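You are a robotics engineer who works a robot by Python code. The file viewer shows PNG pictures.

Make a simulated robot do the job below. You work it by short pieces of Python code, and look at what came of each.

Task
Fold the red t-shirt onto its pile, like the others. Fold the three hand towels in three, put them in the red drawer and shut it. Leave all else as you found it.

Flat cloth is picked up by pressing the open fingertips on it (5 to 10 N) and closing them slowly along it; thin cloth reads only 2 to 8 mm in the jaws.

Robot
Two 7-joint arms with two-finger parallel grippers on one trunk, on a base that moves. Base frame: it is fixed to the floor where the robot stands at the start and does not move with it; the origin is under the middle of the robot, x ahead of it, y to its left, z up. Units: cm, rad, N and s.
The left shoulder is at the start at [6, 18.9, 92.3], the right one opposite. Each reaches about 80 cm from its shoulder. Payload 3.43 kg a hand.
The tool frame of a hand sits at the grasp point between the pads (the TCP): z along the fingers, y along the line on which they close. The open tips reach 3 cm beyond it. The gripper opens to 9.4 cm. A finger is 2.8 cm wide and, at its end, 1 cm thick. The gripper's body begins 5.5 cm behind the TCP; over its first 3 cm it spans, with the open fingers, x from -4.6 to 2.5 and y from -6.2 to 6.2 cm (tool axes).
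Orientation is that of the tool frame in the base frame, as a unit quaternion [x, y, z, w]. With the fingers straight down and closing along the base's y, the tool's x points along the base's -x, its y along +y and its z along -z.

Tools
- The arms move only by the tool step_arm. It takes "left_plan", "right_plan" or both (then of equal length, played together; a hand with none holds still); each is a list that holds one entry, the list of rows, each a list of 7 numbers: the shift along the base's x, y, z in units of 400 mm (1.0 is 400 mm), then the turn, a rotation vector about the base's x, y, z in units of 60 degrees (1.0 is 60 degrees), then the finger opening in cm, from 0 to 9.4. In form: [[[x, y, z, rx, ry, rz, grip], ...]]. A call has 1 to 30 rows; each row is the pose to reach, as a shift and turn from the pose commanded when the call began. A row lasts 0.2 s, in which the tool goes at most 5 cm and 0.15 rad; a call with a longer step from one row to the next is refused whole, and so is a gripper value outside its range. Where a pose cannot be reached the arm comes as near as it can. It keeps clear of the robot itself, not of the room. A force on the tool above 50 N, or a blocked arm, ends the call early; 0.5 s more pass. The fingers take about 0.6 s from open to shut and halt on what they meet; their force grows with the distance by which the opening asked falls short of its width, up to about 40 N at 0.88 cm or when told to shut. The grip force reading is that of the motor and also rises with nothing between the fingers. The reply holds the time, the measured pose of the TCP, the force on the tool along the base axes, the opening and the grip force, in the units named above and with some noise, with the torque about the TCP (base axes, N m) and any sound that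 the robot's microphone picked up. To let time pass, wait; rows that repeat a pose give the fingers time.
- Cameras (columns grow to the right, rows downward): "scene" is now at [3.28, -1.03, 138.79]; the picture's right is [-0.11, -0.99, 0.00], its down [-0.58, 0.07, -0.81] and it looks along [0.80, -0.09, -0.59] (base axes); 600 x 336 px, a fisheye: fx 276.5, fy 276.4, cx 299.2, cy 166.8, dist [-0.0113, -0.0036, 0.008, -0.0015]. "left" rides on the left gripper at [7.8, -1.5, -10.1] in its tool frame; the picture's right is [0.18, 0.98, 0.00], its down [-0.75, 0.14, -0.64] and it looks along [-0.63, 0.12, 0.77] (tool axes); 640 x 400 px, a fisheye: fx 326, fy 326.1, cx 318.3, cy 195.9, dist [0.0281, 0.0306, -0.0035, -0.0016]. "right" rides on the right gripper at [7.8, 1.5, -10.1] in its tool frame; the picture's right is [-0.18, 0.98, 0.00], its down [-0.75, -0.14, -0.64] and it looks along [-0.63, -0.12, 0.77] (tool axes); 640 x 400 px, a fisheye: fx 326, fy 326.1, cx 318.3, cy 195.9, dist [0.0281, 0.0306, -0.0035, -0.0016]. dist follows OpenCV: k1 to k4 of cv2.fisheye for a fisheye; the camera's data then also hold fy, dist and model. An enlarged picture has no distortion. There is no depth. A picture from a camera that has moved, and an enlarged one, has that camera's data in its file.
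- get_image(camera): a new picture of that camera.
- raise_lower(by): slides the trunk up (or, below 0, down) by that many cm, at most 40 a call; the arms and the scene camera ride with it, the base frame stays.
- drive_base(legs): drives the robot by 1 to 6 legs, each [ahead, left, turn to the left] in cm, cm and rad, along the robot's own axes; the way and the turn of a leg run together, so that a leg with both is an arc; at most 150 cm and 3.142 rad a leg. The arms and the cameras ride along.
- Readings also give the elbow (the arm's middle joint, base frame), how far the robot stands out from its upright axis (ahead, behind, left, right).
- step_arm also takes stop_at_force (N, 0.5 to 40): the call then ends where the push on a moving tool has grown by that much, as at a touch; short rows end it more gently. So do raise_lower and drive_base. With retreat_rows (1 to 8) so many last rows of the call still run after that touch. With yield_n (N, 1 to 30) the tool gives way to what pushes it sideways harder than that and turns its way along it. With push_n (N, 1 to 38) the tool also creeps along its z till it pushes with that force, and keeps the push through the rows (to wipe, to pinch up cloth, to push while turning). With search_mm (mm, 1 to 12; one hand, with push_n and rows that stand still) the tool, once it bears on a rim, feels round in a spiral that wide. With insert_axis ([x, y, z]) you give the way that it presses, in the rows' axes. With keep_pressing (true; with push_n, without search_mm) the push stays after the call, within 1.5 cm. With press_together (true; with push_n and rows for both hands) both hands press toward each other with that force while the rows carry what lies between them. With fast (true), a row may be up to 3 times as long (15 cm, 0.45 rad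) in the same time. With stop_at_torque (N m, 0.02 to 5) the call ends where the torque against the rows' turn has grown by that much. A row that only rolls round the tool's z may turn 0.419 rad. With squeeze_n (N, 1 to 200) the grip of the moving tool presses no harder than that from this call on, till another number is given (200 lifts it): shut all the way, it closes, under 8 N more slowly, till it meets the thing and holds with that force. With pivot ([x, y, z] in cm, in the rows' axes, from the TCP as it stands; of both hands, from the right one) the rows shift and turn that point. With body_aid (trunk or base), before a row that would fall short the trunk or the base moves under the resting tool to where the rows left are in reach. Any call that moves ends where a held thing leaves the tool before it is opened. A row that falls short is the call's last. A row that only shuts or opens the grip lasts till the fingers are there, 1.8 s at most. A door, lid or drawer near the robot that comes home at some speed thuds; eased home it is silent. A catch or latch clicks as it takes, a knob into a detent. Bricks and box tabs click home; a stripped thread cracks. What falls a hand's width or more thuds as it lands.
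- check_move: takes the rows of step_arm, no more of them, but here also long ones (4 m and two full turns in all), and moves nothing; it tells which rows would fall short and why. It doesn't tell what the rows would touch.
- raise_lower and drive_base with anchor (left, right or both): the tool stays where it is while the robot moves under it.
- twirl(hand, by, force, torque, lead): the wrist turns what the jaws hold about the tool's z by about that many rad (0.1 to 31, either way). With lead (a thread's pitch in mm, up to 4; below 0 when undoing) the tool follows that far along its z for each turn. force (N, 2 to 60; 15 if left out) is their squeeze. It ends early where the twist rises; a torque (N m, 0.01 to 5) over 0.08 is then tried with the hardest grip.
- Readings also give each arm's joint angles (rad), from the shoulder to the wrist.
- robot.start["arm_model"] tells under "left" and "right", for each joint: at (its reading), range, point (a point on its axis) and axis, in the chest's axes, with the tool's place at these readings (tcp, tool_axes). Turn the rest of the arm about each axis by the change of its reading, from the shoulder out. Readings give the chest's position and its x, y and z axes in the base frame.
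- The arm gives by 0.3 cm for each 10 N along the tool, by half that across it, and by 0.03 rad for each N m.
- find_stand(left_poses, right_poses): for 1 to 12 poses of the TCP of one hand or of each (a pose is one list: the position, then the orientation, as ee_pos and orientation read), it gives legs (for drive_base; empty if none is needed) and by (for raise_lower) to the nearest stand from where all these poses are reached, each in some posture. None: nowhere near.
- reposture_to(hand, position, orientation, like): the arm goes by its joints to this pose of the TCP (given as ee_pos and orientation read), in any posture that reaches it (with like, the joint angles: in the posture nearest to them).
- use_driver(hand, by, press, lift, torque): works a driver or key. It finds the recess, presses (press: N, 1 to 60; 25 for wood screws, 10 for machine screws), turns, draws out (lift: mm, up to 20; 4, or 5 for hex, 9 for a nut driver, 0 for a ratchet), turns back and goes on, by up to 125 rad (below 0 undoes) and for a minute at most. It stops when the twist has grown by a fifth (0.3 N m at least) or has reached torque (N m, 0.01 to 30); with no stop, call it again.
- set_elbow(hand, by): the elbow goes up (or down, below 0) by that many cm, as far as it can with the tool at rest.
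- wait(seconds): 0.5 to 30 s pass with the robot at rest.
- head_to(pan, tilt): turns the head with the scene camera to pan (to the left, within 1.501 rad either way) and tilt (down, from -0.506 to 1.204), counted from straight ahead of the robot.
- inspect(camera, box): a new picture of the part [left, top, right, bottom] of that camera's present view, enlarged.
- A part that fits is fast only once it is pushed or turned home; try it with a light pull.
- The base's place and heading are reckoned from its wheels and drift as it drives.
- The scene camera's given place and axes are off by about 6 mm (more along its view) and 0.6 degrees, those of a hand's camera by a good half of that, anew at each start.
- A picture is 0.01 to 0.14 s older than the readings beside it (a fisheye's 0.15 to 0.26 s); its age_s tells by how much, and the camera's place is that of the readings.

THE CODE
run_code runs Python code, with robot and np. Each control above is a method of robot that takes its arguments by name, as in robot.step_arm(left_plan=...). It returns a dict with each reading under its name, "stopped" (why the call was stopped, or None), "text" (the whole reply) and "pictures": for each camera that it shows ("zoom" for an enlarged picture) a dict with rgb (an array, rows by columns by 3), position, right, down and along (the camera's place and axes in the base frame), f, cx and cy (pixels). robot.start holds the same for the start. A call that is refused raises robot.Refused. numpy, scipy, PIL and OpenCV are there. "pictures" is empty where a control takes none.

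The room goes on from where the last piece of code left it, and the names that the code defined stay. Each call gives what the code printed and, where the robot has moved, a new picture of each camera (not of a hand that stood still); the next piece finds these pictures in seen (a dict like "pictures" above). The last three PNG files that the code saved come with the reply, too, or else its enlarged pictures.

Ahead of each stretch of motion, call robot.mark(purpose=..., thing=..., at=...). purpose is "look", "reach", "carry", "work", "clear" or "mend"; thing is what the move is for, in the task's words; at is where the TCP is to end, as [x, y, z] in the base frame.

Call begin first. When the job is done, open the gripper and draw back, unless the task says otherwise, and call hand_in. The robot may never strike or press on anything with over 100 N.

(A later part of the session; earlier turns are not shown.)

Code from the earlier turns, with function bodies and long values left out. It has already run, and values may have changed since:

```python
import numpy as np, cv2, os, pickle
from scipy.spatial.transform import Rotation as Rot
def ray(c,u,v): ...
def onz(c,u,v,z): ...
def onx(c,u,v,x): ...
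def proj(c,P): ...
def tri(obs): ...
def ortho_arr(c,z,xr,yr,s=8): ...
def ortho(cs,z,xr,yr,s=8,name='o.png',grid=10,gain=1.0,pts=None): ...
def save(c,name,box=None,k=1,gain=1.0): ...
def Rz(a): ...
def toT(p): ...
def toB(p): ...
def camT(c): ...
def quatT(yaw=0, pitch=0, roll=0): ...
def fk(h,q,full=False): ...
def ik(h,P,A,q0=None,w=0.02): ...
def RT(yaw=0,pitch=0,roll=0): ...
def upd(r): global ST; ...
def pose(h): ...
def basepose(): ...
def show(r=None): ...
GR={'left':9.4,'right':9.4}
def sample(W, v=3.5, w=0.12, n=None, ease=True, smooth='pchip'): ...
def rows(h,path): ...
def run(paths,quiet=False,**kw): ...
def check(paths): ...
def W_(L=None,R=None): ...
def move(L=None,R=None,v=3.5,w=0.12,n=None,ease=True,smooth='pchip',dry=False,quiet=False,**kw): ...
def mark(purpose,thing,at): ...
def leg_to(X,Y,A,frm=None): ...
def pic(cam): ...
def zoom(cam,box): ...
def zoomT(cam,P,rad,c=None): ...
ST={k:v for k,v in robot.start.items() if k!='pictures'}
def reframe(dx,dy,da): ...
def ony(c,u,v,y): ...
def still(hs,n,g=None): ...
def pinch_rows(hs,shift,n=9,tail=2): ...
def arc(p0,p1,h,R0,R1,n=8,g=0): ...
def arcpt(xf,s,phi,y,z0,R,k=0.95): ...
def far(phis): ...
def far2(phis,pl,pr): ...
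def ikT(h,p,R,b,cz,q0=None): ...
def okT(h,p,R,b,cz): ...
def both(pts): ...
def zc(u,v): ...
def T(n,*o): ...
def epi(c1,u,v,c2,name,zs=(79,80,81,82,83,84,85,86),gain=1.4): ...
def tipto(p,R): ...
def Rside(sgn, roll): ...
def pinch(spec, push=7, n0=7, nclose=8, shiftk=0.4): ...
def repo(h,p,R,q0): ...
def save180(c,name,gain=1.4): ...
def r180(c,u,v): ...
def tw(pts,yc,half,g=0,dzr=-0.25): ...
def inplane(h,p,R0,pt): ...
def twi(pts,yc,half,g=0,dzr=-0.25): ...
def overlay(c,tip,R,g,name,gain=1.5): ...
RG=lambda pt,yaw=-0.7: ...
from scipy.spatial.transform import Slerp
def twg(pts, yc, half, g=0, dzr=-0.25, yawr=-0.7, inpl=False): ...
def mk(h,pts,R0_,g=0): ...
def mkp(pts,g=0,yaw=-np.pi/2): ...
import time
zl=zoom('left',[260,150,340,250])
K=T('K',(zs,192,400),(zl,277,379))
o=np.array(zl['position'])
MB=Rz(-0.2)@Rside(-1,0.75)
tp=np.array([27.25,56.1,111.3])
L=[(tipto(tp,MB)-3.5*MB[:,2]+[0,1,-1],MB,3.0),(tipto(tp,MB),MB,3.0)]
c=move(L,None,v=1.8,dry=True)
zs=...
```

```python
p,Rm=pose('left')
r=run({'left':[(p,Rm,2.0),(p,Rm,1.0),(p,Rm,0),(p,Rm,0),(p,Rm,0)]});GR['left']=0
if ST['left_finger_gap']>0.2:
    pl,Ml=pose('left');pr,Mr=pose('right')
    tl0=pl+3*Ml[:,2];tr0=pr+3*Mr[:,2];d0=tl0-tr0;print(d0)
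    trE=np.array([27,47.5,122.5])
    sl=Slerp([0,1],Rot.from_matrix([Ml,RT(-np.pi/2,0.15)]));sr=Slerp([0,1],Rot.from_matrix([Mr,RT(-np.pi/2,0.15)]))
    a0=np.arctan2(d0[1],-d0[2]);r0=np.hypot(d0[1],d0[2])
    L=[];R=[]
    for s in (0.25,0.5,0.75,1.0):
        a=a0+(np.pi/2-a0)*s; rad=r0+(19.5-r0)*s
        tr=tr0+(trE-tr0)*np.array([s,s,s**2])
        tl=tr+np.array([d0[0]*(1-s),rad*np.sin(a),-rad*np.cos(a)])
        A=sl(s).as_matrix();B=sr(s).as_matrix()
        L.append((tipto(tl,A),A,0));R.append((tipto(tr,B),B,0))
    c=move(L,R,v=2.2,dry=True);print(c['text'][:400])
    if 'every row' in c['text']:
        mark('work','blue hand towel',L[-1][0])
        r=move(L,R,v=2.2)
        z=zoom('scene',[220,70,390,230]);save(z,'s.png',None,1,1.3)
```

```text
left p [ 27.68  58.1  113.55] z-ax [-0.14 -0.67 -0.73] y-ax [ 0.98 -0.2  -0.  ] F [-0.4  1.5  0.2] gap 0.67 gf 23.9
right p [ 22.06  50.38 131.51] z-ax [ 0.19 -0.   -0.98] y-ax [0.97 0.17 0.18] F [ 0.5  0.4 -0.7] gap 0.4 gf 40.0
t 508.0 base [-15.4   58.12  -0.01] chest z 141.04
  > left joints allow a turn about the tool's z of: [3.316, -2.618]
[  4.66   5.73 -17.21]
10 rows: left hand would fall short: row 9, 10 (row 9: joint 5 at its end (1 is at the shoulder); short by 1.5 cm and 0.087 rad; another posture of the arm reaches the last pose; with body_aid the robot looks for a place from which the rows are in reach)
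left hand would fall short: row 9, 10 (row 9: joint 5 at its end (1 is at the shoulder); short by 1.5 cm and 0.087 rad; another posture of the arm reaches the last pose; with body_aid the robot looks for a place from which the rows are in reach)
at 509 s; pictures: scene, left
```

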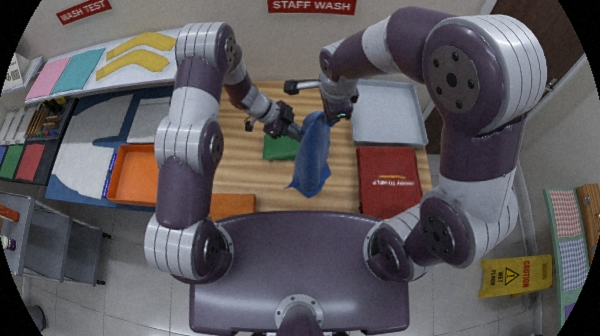

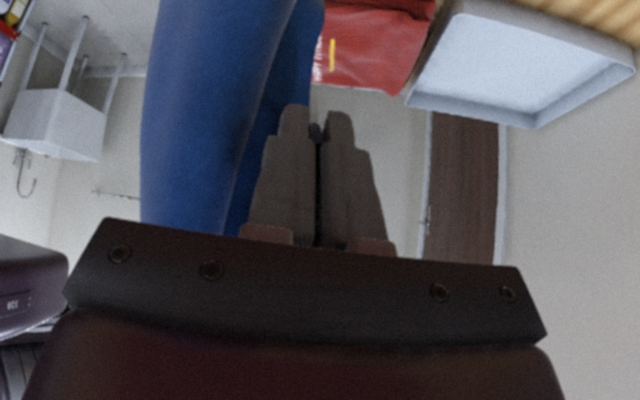

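```python
print(ST['left_joint angles'],ST['right_joint angles'])
print([j['range'] for j in robot.start['arm_model']['left']['joints']] if 'joints' in robot.start['arm_model']['left'] else robot.start['arm_model']['left'].keys())
def spread(trE,AE,BE,rad1=19.5):
    sl=Slerp([0,1],Rot.from_matrix([Ml,AE]));sr=Slerp([0,1],Rot.from_matrix([Mr,BE]))
    L=[];R=[]
    for s in (0.25,0.5,0.75,1.0):
        a=a0+(np.pi/2-a0)*s; rad=r0+(rad1-r0)*s
        tr=tr0+(np.array(trE)-tr0)*np.array([s,s,s**2])
        tl=tr+np.array([d0[0]*(1-s),rad*np.sin(a),-rad*np.cos(a)])
        A=sl(s).as_matrix();B=sr(s).as_matrix()
        L.append((tipto(tl,A),A,0));R.append((tipto(tr,B),B,0))
    return L,R
for trE,pt,ro in (([27,47.5,122.5],.15,0.3),([27,47.5,122.5],.3,0.0),([22,47.5,122.5],.15,0),([18,47.5,122.5],.1,0),([27,47.5,122.5],.3,0.3)):
    AE=Rot.from_rotvec([0,-pt,0]).as_matrix()@Rside(-1,ro)
    L,R=spread(trE,AE,RT(-np.pi/2,pt))
    c=move(L,R,v=2.2,dry=True);print(trE,pt,ro,c['text'][:150].split('\n')[0])
```

```text
[-0.124, 1.159, -0.215, 1.939, -1.901, -0.799, 0.363] [-0.398, 0.005, 0.4, 2.033, -0.148, 0.536, 1.908]
dict_keys(['at', 'range', 'point', 'axis', 'slides', 'tcp', 'tool_axes'])
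10 rows: every row is in reach
[27, 47.5, 122.5] 0.15 0.3 every row is in reach
10 rows: left hand would fall short: row 9, 10 (row 9: joint 5 at its end (1 is at the shoulder); short by 1.1 cm and 0.07 rad; another posture of the arm reaches the last pose; with body_aid the robot looks for a place from which the rows are in reach)
[27, 47.5, 122.5] 0.3 0.0 left hand would fall short: row 9, 10 (row 9: joint 5 at its end (1 is at the shoulder); short by 1.1 cm and 0.07 rad; another posture of the arm reac
10 rows: left hand would fall short: row 9, 10 (row 9: joint 5 at its end (1 is at the shoulder); short by 1.2 cm and 0.07 rad; another posture of the arm reaches the last pose; with body_aid the robot looks for a place from which the rows are in reach)
[22, 47.5, 122.5] 0.15 0 left hand would fall short: row 9, 10 (row 9: joint 5 at its end (1 is at the shoulder); short by 1.2 cm and 0.07 rad; another posture of the arm reac
11 rows: left hand would fall short: row 10, 11 (row 10: joint 4, 5 at its end (1 is at the shoulder); short by 1.2 cm and 0.07 rad; another posture of the arm reaches the last pose; with body_aid the robot looks for a place from which the rows are in reach)
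[18, 47.5, 122.5] 0.1 0 left hand would fall short: row 10, 11 (row 10: joint 4, 5 at its end (1 is at the shoulder); short by 1.2 cm and 0.07 rad; another posture of the arm
10 rows: every row is in reach
[27, 47.5, 122.5] 0.3 0.3 every row is in reach
at 511 s; pictures: scene
```

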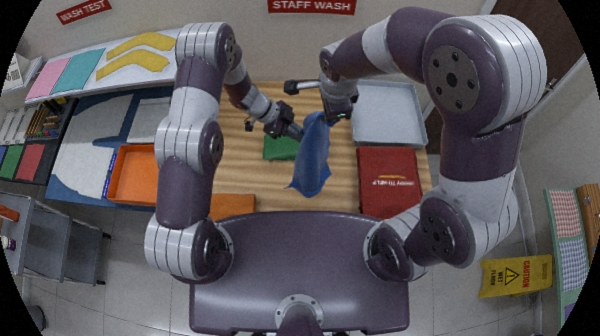

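```python
RLs=lambda pt,ro: Rot.from_rotvec([0,-pt,0]).as_matrix()@Rside(-1,ro)
L,R=spread([27,47.5,122.5],RLs(0.2,0.3),RT(-np.pi/2,0.2))
c=move(L,R,v=2.2,dry=True);print(c['text'][:200])
if 'every row' in c['text']:
    mark('work','blue hand towel',L[-1][0])
    r=move(L,R,v=2.0)
    z=zoom('scene',[220,70,390,230]);save(z,'s.png',None,1,1.3)
    print(ST['left_joint angles'])
```

```text
10 rows: every row is in reach
every row is in reach
left p [ 26.56  67.93 125.29] z-ax [ 0.19 -0.29 -0.94] y-ax [0.98 0.   0.2 ] F [0.5 1.6 0.6] gap 0.67 gf 24.2
right p [ 26.41  47.51 125.45] z-ax [ 0.2  -0.   -0.98] y-ax [ 0.98 -0.    0.2 ] F [ 0.4 -0.2 -0.7] gap 0.4 gf 40.3
t 513.7 base [-15.4   58.12  -0.01] chest z 141.04
  > left joints allow a turn about the tool's z of: [3.665, -2.269]
  > right joints allow a turn about the tool's z of: [1.047, -4.887]
[-0.089, 0.59, -0.232, 2.368, -2.149, -0.333, 0.705]
at 514 s; pictures: scene, right, left, s.png
```

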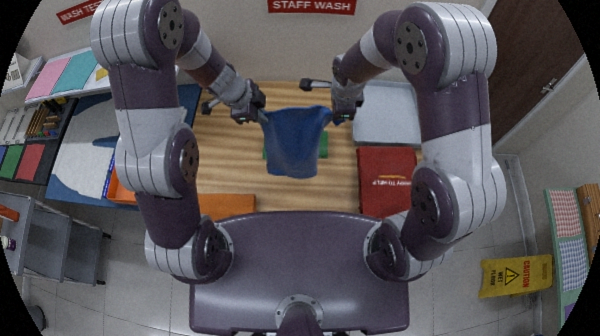

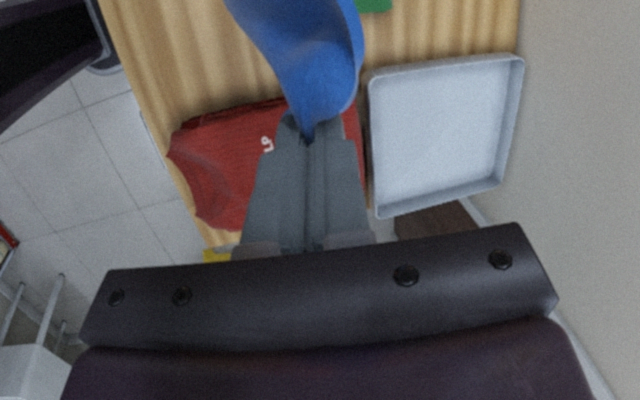

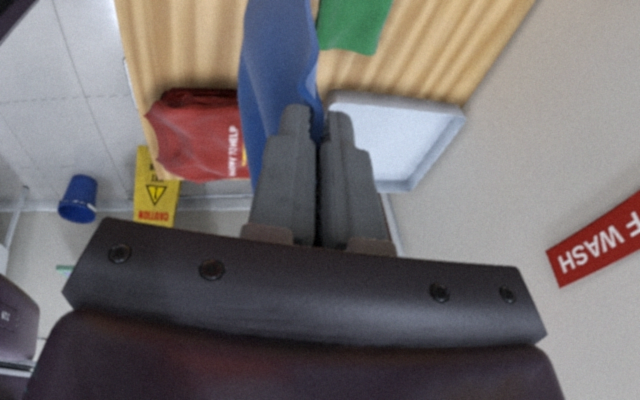

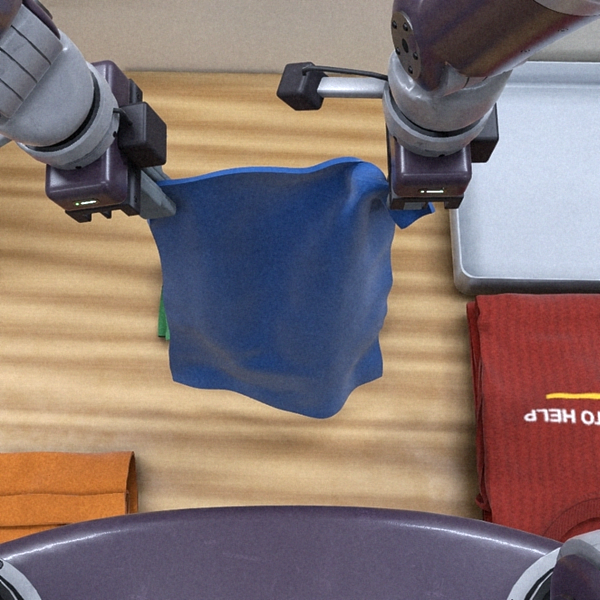

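```python
A=RLs(0.22,0.28);B=RT(-np.pi/2,0.22)
L=[(tipto([32.0,68.8,120.5],A),A,0)];R=[(tipto([32.0,46.0,120.0],B),B,0)]
c=move(L,R,v=1.0,dry=True);print(c['text'][:200])
if 'every row' in c['text']:
    mark('carry','blue hand towel',L[-1][0])
    r=move(L,R,v=0.9)
    time.sleep(1.0)
    z=zoom('scene',[230,70,380,210]);save(z,'s.png',None,1,1.3)
    print(ST['left_joint angles'])
```

```text
8 rows: every row is in reach
every row is in reach
left p [ 31.3   69.49 123.22] z-ax [ 0.21 -0.28 -0.94] y-ax [ 0.98 -0.    0.22] F [-1.  -4.3  0.1] gap 0.67 gf 24.4
right p [ 31.34  46.11 123.  ] z-ax [ 0.22  0.01 -0.98] y-ax [ 0.98 -0.    0.22] F [1.1 5.7 0.1] gap 0.4 gf 39.9
t 520.0 base [-15.4   58.12  -0.01] chest z 141.04
  > left joints allow a turn about the tool's z of: [3.665, -2.269]
  > right joints allow a turn about the tool's z of: [1.047, -4.887]
[-0.04, 0.719, -0.23, 2.201, -2.229, -0.347, 0.733]
at 522 s; pictures: scene, right, left, s.png
```

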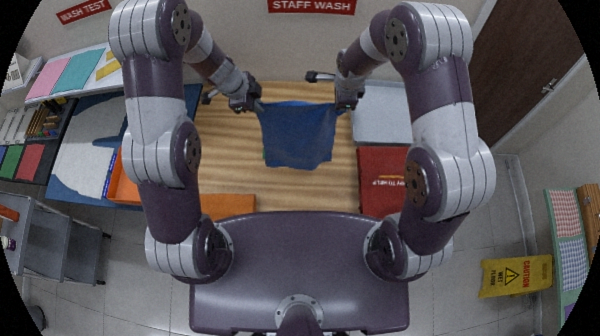

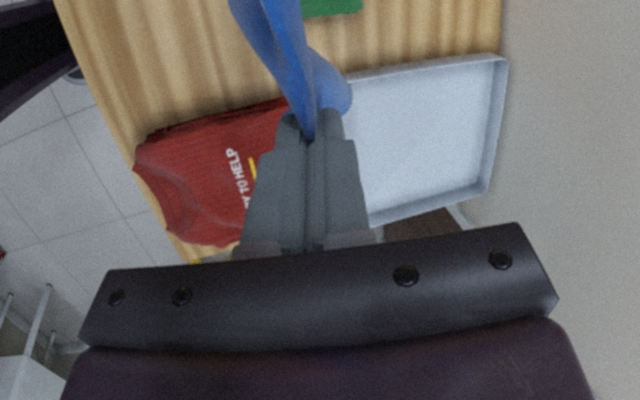

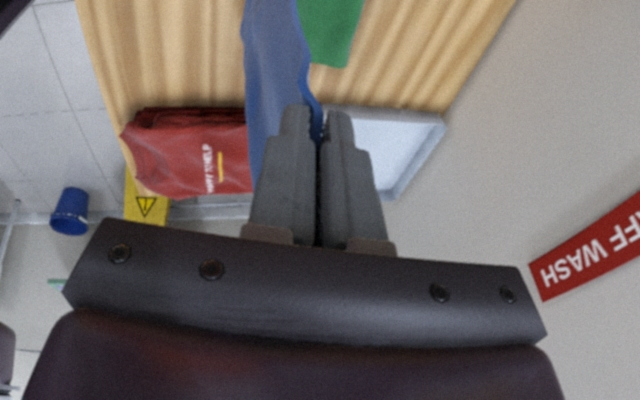

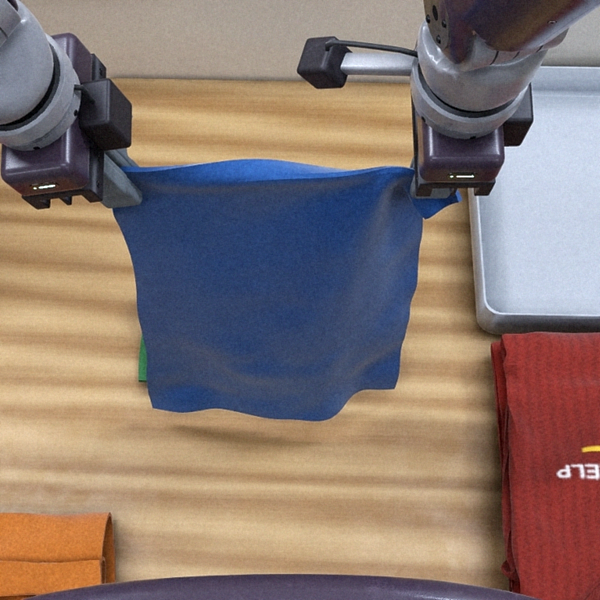

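```python
z=zoom('scene',[230,70,380,210]);save(z,'s.png',None,1,1.3)
for X in (30.5,31.5,32.5): print(X,onx(z,152,408,X),onx(z,396,388,X))
def mkl(pts,g=0):
    return [(tipto(q[:3],RLs(q[3],q[4])),RLs(q[3],q[4]),q[5] if len(q)>5 else g) for q in pts]
lp=[(31.3,68.4,118.3,.22,.28),(29,68.4,116,.2,.28),(20.5,68.4,107,.1,.28),(12,68.4,97.5,0,.28),(10,68.4,92,-.03,.25),(10,68.4,86,-.08,.2),(10.3,68.5,81.3,-.12,.15)]
rp=[(31.3,47.2,114.8,.22),(29,47.2,112.5,.2),(20.5,47.2,103.5,.1),(12,47.2,94,0),(9.8,47.2,88.8,-.03),(9.5,47.2,84.2,-.08),(9.5,47.1,80.8,-.12)]
L=mkl(lp);R=mkp(rp)
c=move(L,R,v=2.4,dry=True);print(c['text'][:700])
```

```text
30.5 [30.5  71.13 82.61] [30.5  45.44 87.32]
31.5 [31.5  71.41 80.38] [31.5  45.15 85.19]
32.5 [32.5  71.7  78.15] [32.5  44.87 83.06]
23 rows: every row is in reach
every row is in reach
at 522 s; pictures: scene, s.png
```

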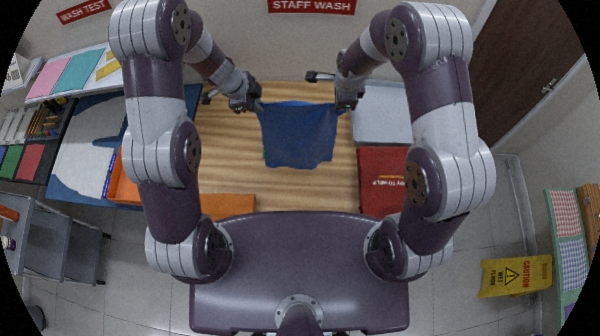

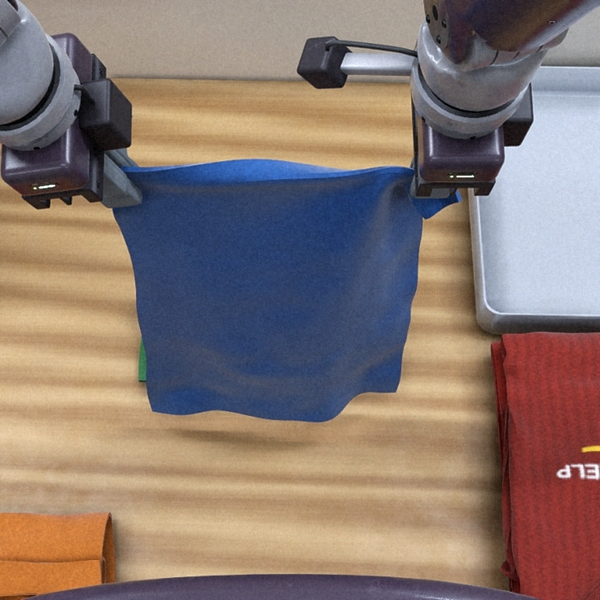

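```python
mark('work','blue hand towel',L[-1][0])
r=move(L,R,v=2.4)
print(ST['left_joint angles'],ST['right_joint angles'])
cl=pic('left');cr=pic('right');z=zoom('scene',[230,130,380,230]);save(z,'s.png',None,1,1.3)
ortho([cl],78.8,(-2,40),(38,80),s=16,name='o.png',grid=5,gain=1.4)
ortho([cr],78.8,(-2,40),(38,80),s=16,name='o2.png',grid=5,gain=1.4)
```

```text
left p [10.73 68.98 84.34] z-ax [-0.11 -0.15 -0.98] y-ax [ 0.99  0.   -0.11] F [0.1 0.  0.1] gap 0.67 gf 23.8
right p [ 9.82 47.03 83.78] z-ax [-0.12 -0.01 -0.99] y-ax [ 0.99 -0.   -0.12] F [0.1 0.1 0.1] gap 0.4 gf 40.6
t 527.8 base [-15.4   58.12  -0.01] chest z 140.6
  > left joints allow a turn about the tool's z of: [4.014, -3.84]
  > right joints allow a turn about the tool's z of: [0.873, -6.283]
[-0.211, 1.6, 0.361, 1.562, -0.522, -0.351, -0.85] [-0.361, 1.278, 1.087, 0.942, -0.555, -0.066, 2.48]
at 528 s; pictures: scene, right, left, s.png, o.png, o2.png
```

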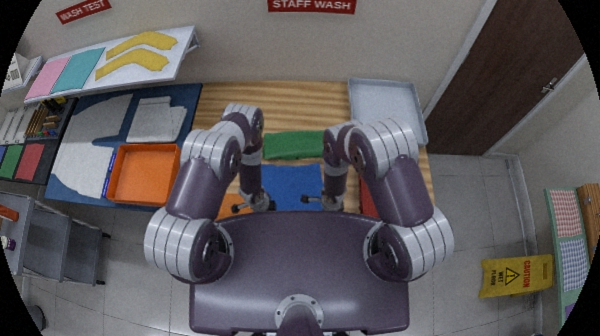

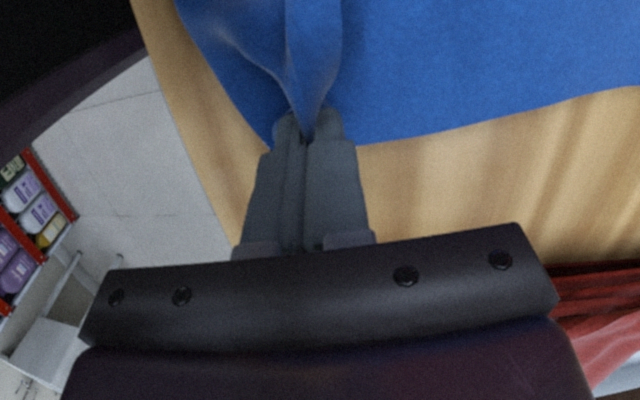

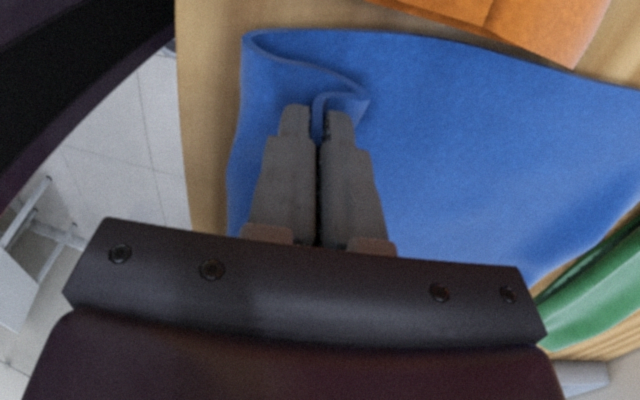

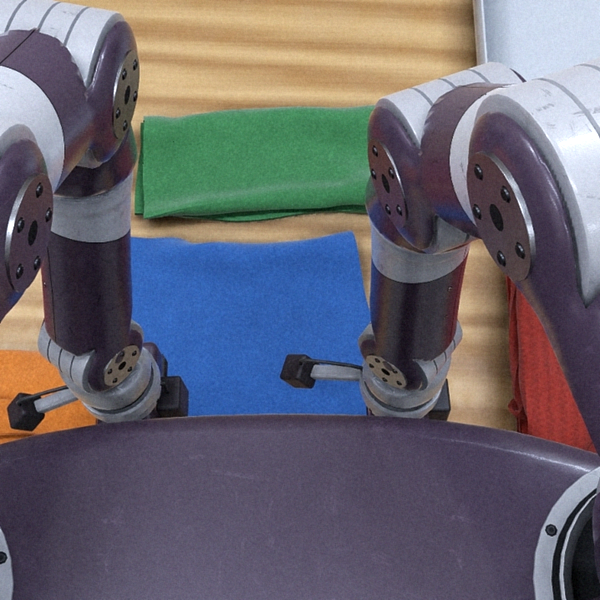

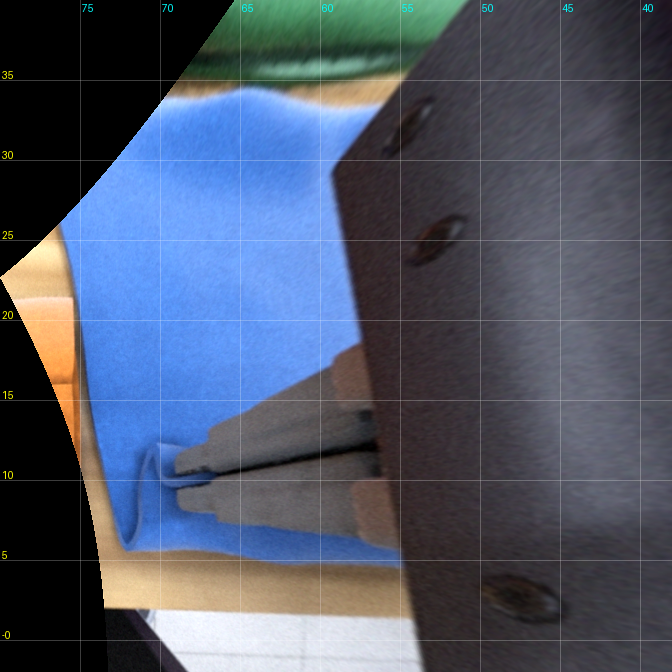

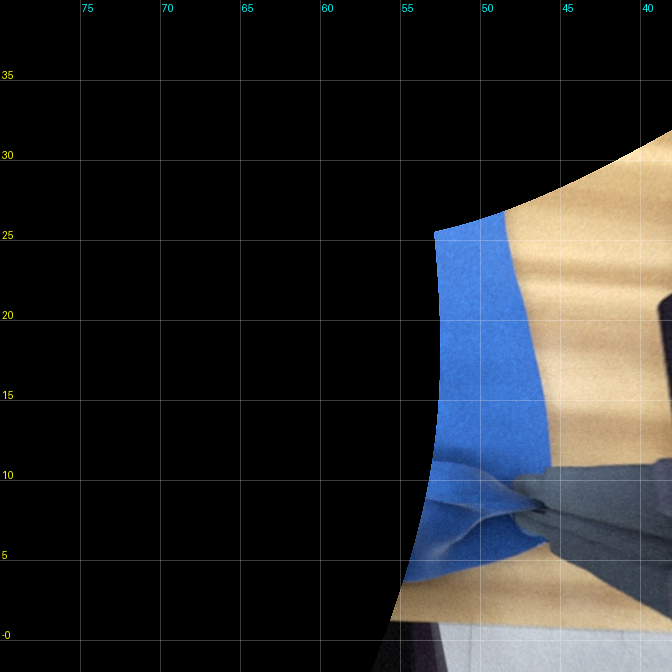

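```python
lp=[(10.3,68.5,81.6,-.12,.15,2.5),(10.6,68.8,84.5,-.08,.1,3.5),(13.5,70.3,89,0,0,5),(18.5,72,90,0,0,5.6)]
rp=[(9.5,47.1,81.1,-.12,2.5),(10,47.2,84.2,-.08,3.5),(13.5,48,89,0,5),(19,49.3,90,0,5.6)]
L=mkl(lp);R=mkp(rp)
c=move(L,R,v=2.0,dry=True);print(c['text'][:500])
if 'every row' in c['text']:
    mark('clear','blue hand towel',L[-1][0])
    r=move(L,R,v=1.8)
    cl=pic('left');cr=pic('right');z=zoom('scene',[230,130,380,230]);save(z,'s.png',None,1,1.3)
    ortho([cl],78.8,(-2,40),(40,82),s=16,name='o.png',grid=5,gain=1.4)
    ortho([cr],78.8,(-2,40),(40,82),s=16,name='o2.png',grid=5,gain=1.4)
```

```text
11 rows: every row is in reach
every row is in reach
left p [18.5  72.04 92.95] z-ax [-0. -0. -1.] y-ax [ 1.  0. -0.] F [0.1 0.2 0.1] gap 5.69 gf 0.1
right p [19.08 49.3  92.99] z-ax [-0.01  0.   -1.  ] y-ax [ 1.   -0.   -0.01] F [ 0.1 -0.2 -0.5] gap 5.69 gf 0.1
t 531.3 base [-15.4   58.12  -0.01] chest z 140.6
  > left joints allow a turn about the tool's z of: [1.571, -4.363]
  > right joints allow a turn about the tool's z of: [3.84, -6.283]
at 531 s; pictures: scene, right, left, s.png, o.png, o2.png
```

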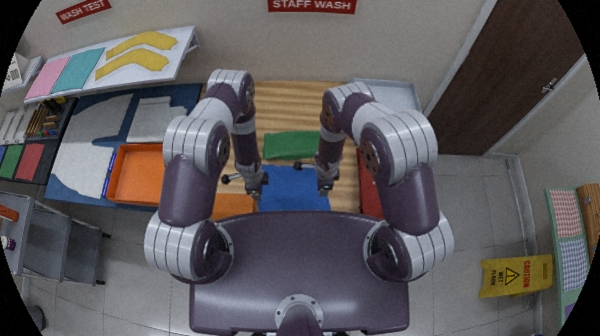

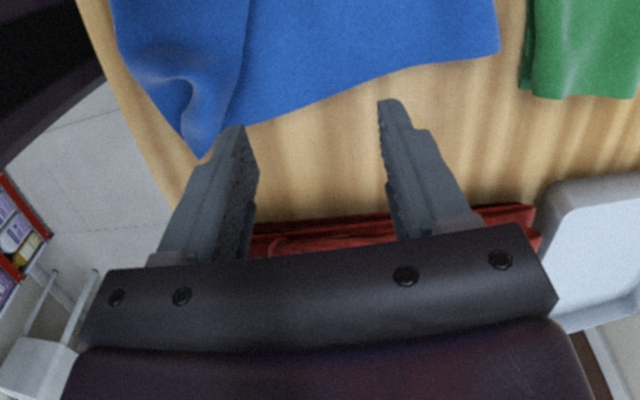

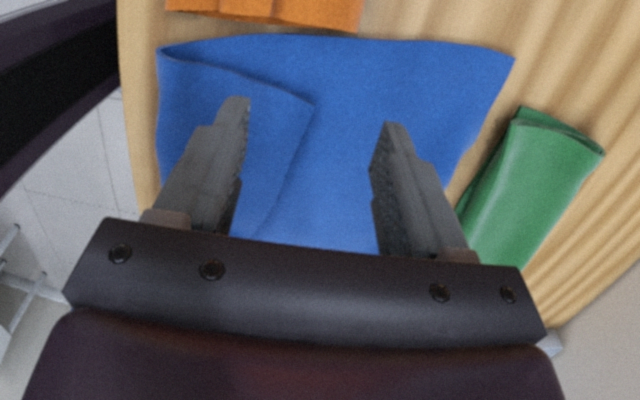

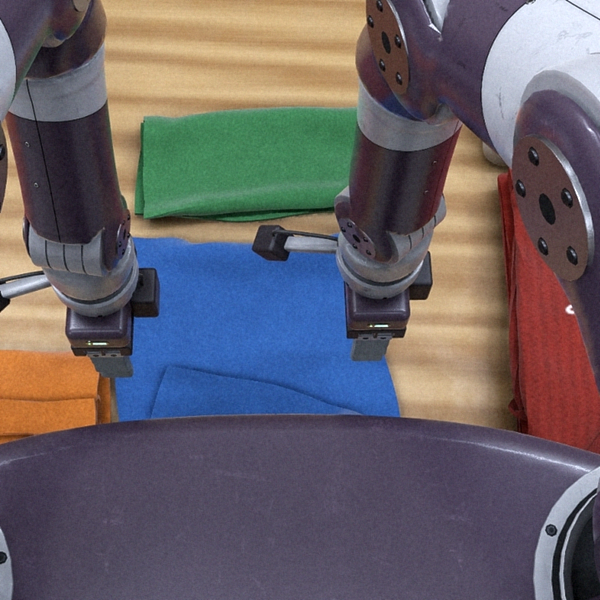

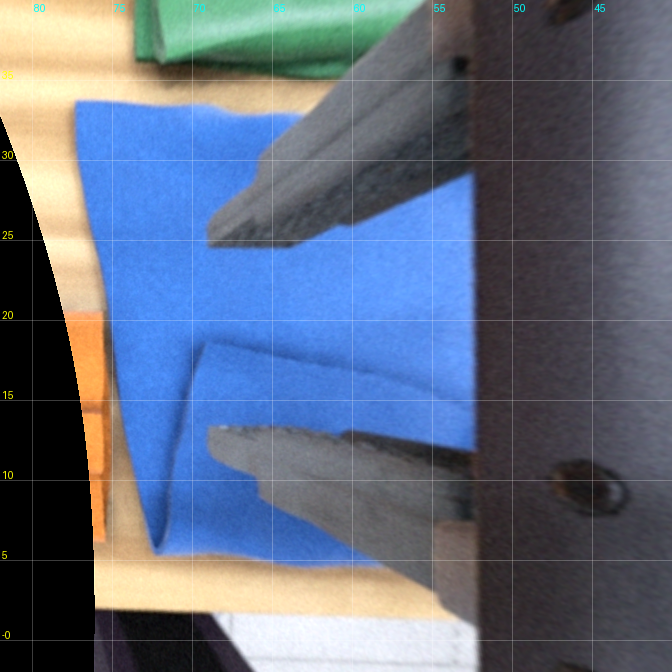

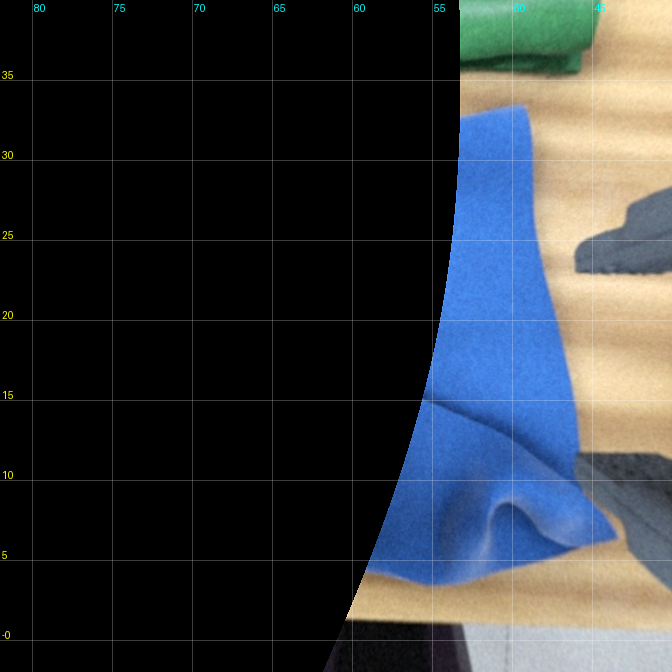

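```python
A=RT(-np.pi/2+0.08,0)
L=[(tipto([20.3,73.0,84],A),A,5.6),(tipto([20.4,73.1,79.5],A),A,5.6)];R=[(tipto([20.1,49.4,84],A),A,5.6),(tipto([20.2,49.4,79.2],A),A,5.6)]
c=move(L,R,v=2.2,dry=True);print(c['text'][:300])
mark('reach','blue hand towel',L[-1][0])
r=move(L,R,v=2.2,quiet=True)
cl=pic('left');cr=pic('right');save(cl,'l.png',None,1,1.4);save(cr,'r.png',None,1,1.4)
show(r)
```

```text
8 rows: every row is in reach
every row is in reach
left p [20.38 73.14 82.51] z-ax [-0. -0. -1.] y-ax [ 1.    0.08 -0.  ] F [0.1 0.2 0.1] gap 5.69 gf 0.1
right p [20.07 49.43 82.16] z-ax [ 0.01 -0.   -1.  ] y-ax [1.   0.08 0.01] F [0.3 0.2 0.1] gap 5.69 gf 0.1
t 533.3 base [-15.4   58.12  -0.01] chest z 140.61
  > left joints allow a turn about the tool's z of: [1.571, -6.283]
  > right joints allow a turn about the tool's z of: [4.014, -6.283]
at 533 s; pictures: scene, right, left, l.png, r.png
```

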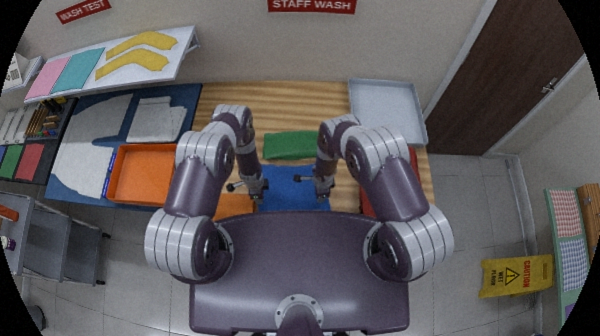

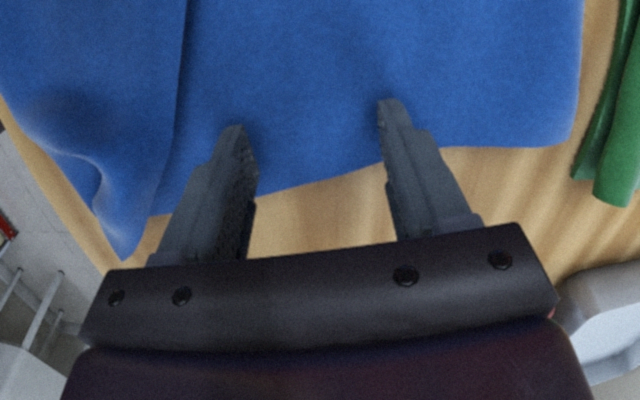

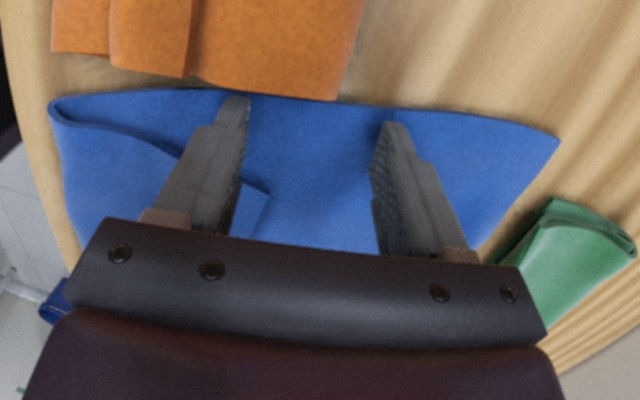

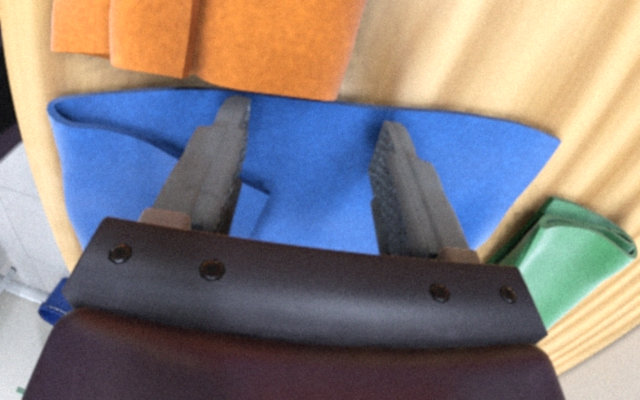

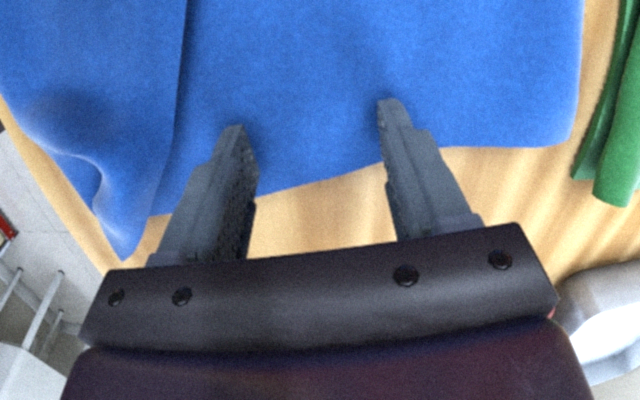

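```python
mark('work','blue hand towel',[20.4,73.1,81.8])
r=pinch({'left':[0,0,0],'right':[0,0,0]},push=8)
cl=pic('left');cr=pic('right');save(cl,'l.png',None,1,1.4);save(cr,'r.png',None,1,1.4)
```

```text
left p [20.36 73.12 81.47] z-ax [ 0.  0. -1.] y-ax [1.   0.08 0.  ] F [-0.8 -0.7  7.9] gap 0.78 gf 4.9
right p [20.19 49.4  81.32] z-ax [ 0.01 -0.   -1.  ] y-ax [1.   0.08 0.01] F [1.5 1.4 8.1] gap 0.9 gf 10.0
t 543.1 base [-15.4   58.12  -0.01] chest z 140.6
  > left joints allow a turn about the tool's z of: [1.571, -6.283]
  > right joints allow a turn about the tool's z of: [4.014, -6.283]
at 543 s; pictures: scene, right, left, l.png, r.png
```

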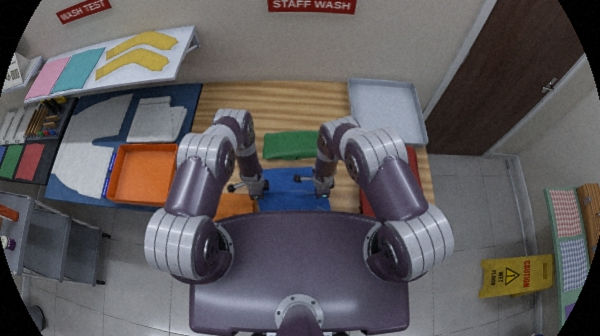

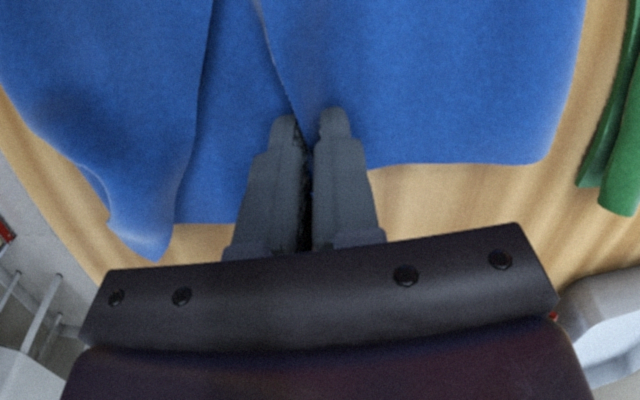

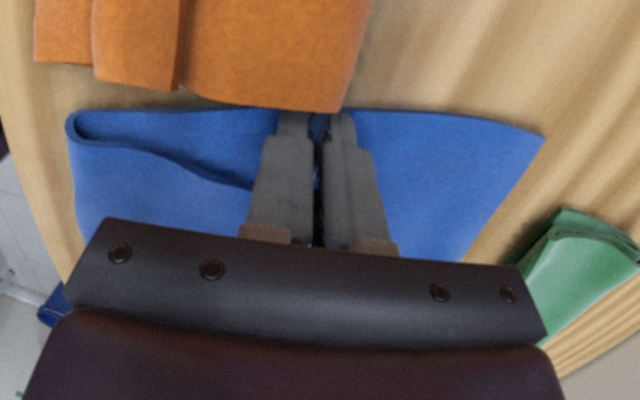

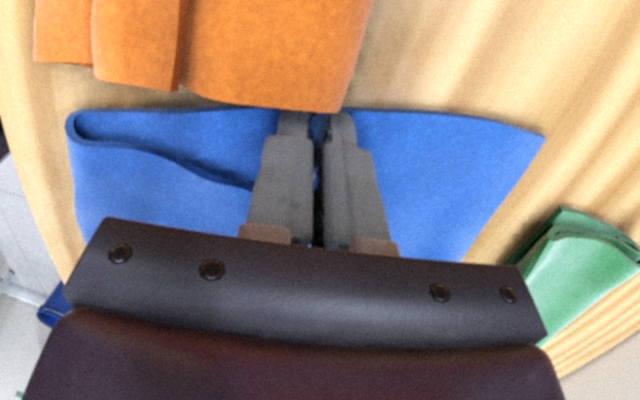

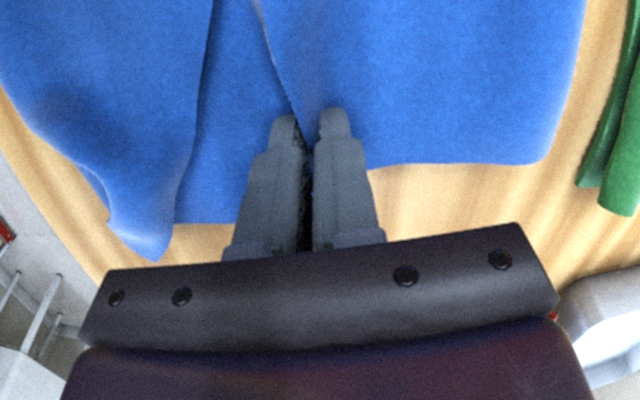

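```python
lp=[(20.4,72.9,81,0),(21,71.8,88,0),(23,70.6,97,.02),(26.5,70.0,104,.05),(30.5,70.0,107,.08)]
rp=[(x-0.1,y-23.5,z-0.25,pt) for (x,y,z,pt) in lp]
L=mkp(lp);R=mkp(rp)
c=move(L,R,v=2.6,dry=True);print(c['text'][:300])
if 'every row' in c['text']:
    mark('work','blue hand towel',L[-1][0])
    r=move(L,R,v=2.4)
    time.sleep(1.0)
    cl=pic('left');cr=pic('right');z=zoom('scene',[240,90,370,220]);save(z,'s.png',None,1,1.3)
    zl=zoom('left',[255,0,385,150]);save(zl,'l.png',None,1,1.5)
```

```text
15 rows: every row is in reach
every row is in reach
left p [ 25.31  70.05 105.27] z-ax [ 0.04 -0.01 -1.  ] y-ax [1.   0.   0.04] F [ 0.  -0.5 -0.1] gap 0.42 gf 38.9
right p [ 26.51  46.48 106.7 ] z-ax [ 0.05  0.   -1.  ] y-ax [ 1.   -0.    0.05] F [ 0.3  0.5 -0.4] gap 0.48 gf 40.0
t 547.3 base [-15.4   58.12  -0.01] chest z 140.59
  > left hand out of reach, approached as far as the arm can: row 13 (row 13: the arm can't take that pose from this posture; short by 2.2 cm and 0.0 rad)
  > left joints allow a turn about the tool's z of: [4.363, -4.363]
  > right joints allow a turn about the tool's z of: [1.047, -4.887]
at 549 s; pictures: scene, right, left, s.png, l.png
```

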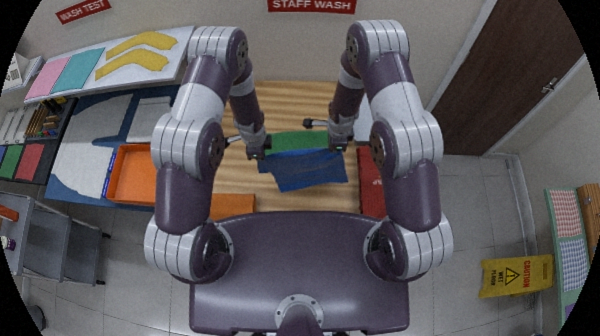

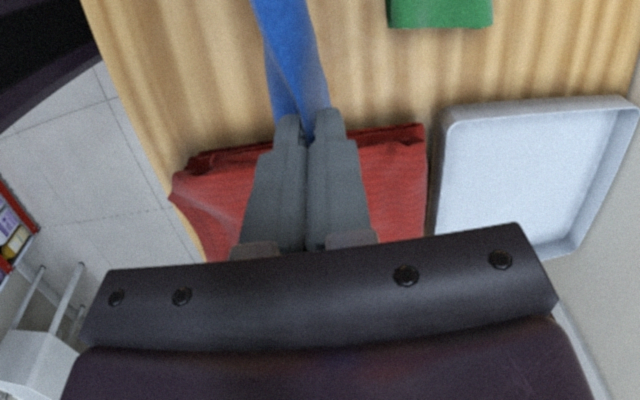

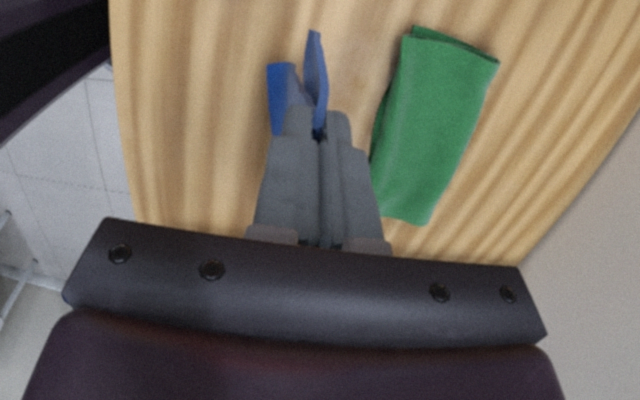

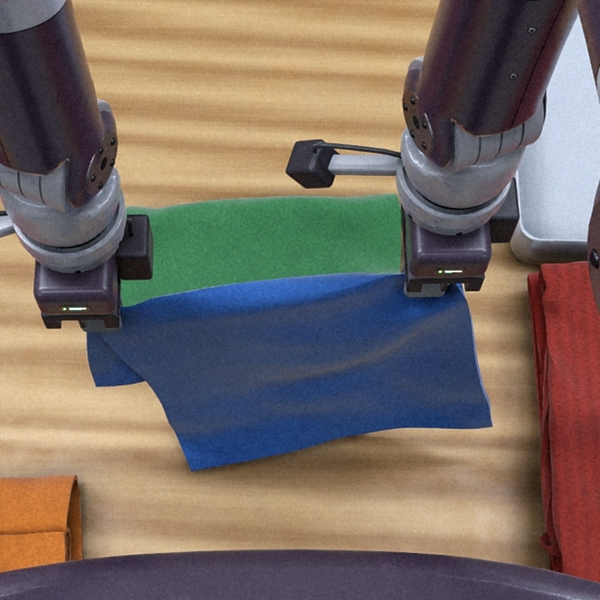

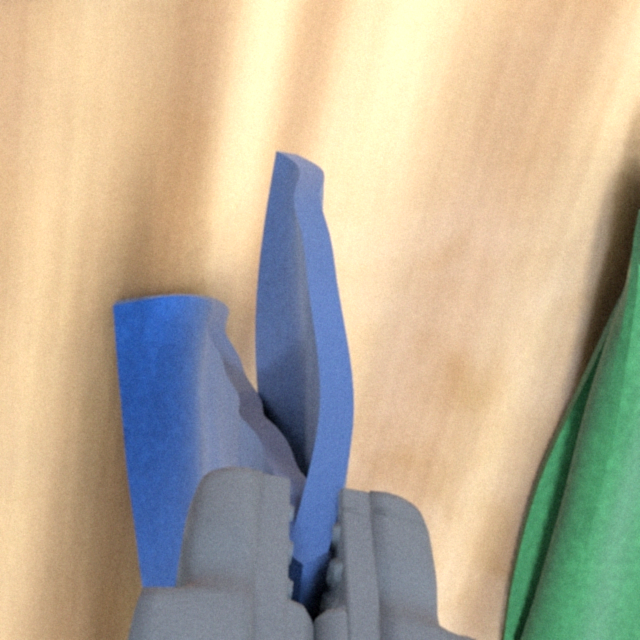

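```python
print(ST['left_joint angles'],ST['right_joint angles'])
lp=[(28,70.0,106,.06),(30.5,70.0,108.5,.08)]
rp=[(28.3,46.6,106,.06),(30.4,46.6,108.2,.08)]
L=mkp(lp);R=mkp(rp)
c=move(L,R,v=1.5,dry=True);print(c['text'][:500])
```

```text
[-0.194, 1.016, 0.108, 1.972, -0.204, 0.007, -1.162] [-0.215, 1.037, -0.005, 2.005, -0.164, 0.054, 1.941]
8 rows: every row is in reach
every row is in reach
at 549 s; pictures: scene
```

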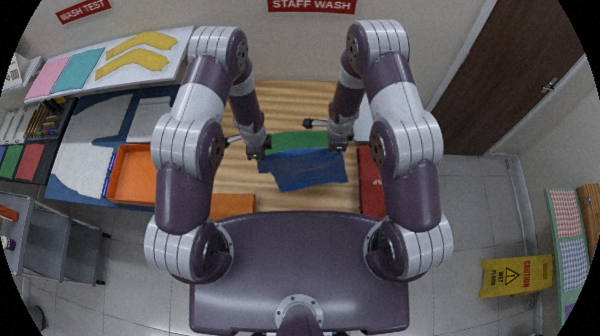

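```python
mark('work','blue hand towel',L[-1][0])
r=move(L,R,v=1.5)
time.sleep(1.5)
cl=pic('left');cr=pic('right');z=zoom('scene',[240,90,370,220]);save(z,'s.png',None,1,1.3)
zl=zoom('left',[255,0,385,150]);save(zl,'l.png',None,1,1.5)
print(ST['left_joint angles'],ST['right_joint angles'])
```

```text
left p [ 30.16  69.95 111.47] z-ax [ 0.08 -0.   -1.  ] y-ax [1.   0.   0.08] F [0.  0.5 0. ] gap 0.42 gf 39.6
right p [ 30.12  46.61 111.28] z-ax [ 0.07  0.   -1.  ] y-ax [1.   0.01 0.07] F [ 0.3  0.3 -0.8] gap 0.48 gf 40.4
t 551.5 base [-15.4   58.12  -0.01] chest z 140.59
  > left joints allow a turn about the tool's z of: [1.745, -4.189]
  > right joints allow a turn about the tool's z of: [1.047, -4.887]
[-0.178, 0.904, 0.028, 1.936, -0.073, 0.194, -1.314] [-0.199, 0.965, -0.07, 1.965, -0.059, 0.204, 1.813]
at 552 s; pictures: scene, right, left, s.png, l.png
```

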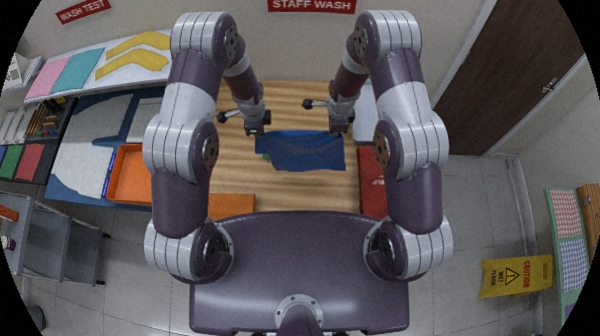

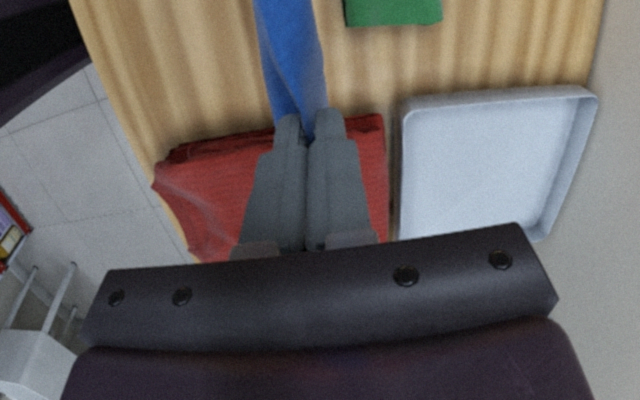

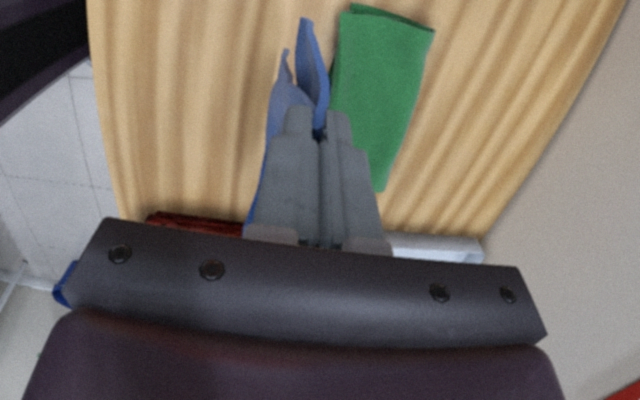

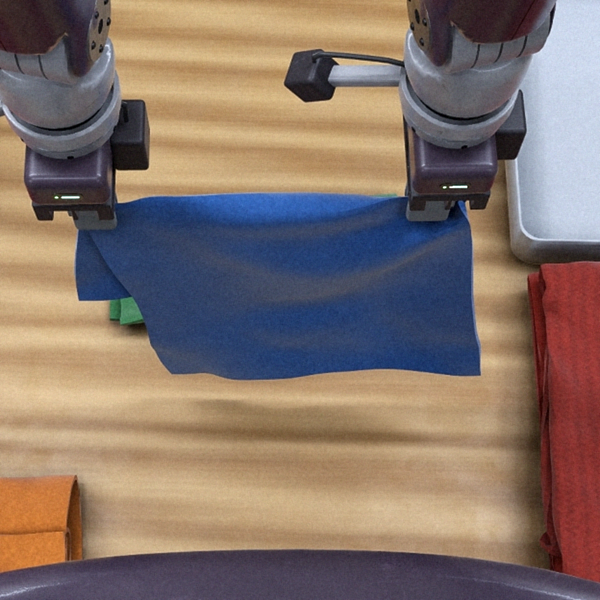

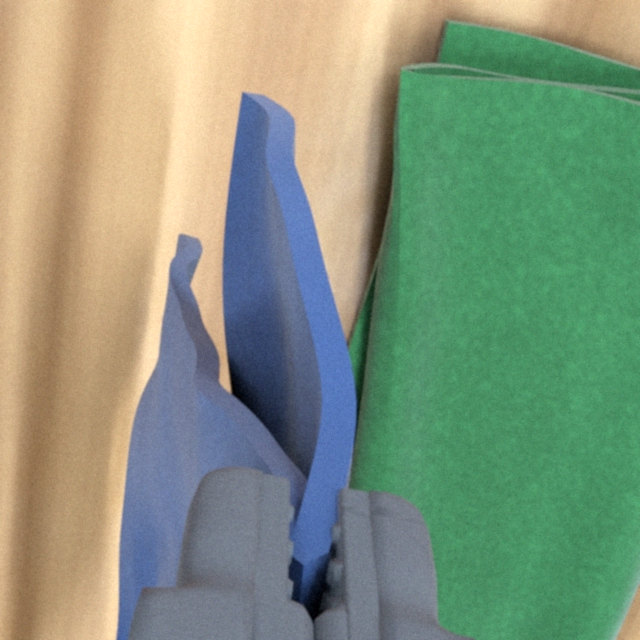

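```python
T('short left',(z,79,300),(zl,250,95));T('long left',(z,172,373),(zl,188,238))
for X in (28,29,30): print(X,onx(z,481,375,X),onx(z,320,374,X))
zr=zoom('right',[220,0,400,160]);save(zr,'r.png',None,1,1.5)
zs=zoom('scene',[315,115,360,180]);save(zs,'s.png',None,1,1.6)
```

```text
short left [29.58 73.49 94.92] [0.03, 0.03]
long left [29.08 66.99 80.97] [0.05, 0.05]
28 [28.   39.14 82.57] [28.   53.61 83.01]
29 [29.   38.69 80.22] [29.   53.51 80.66]
30 [30.   38.25 77.86] [30.   53.4  78.32]
at 552 s; pictures: r.png, s.png
```

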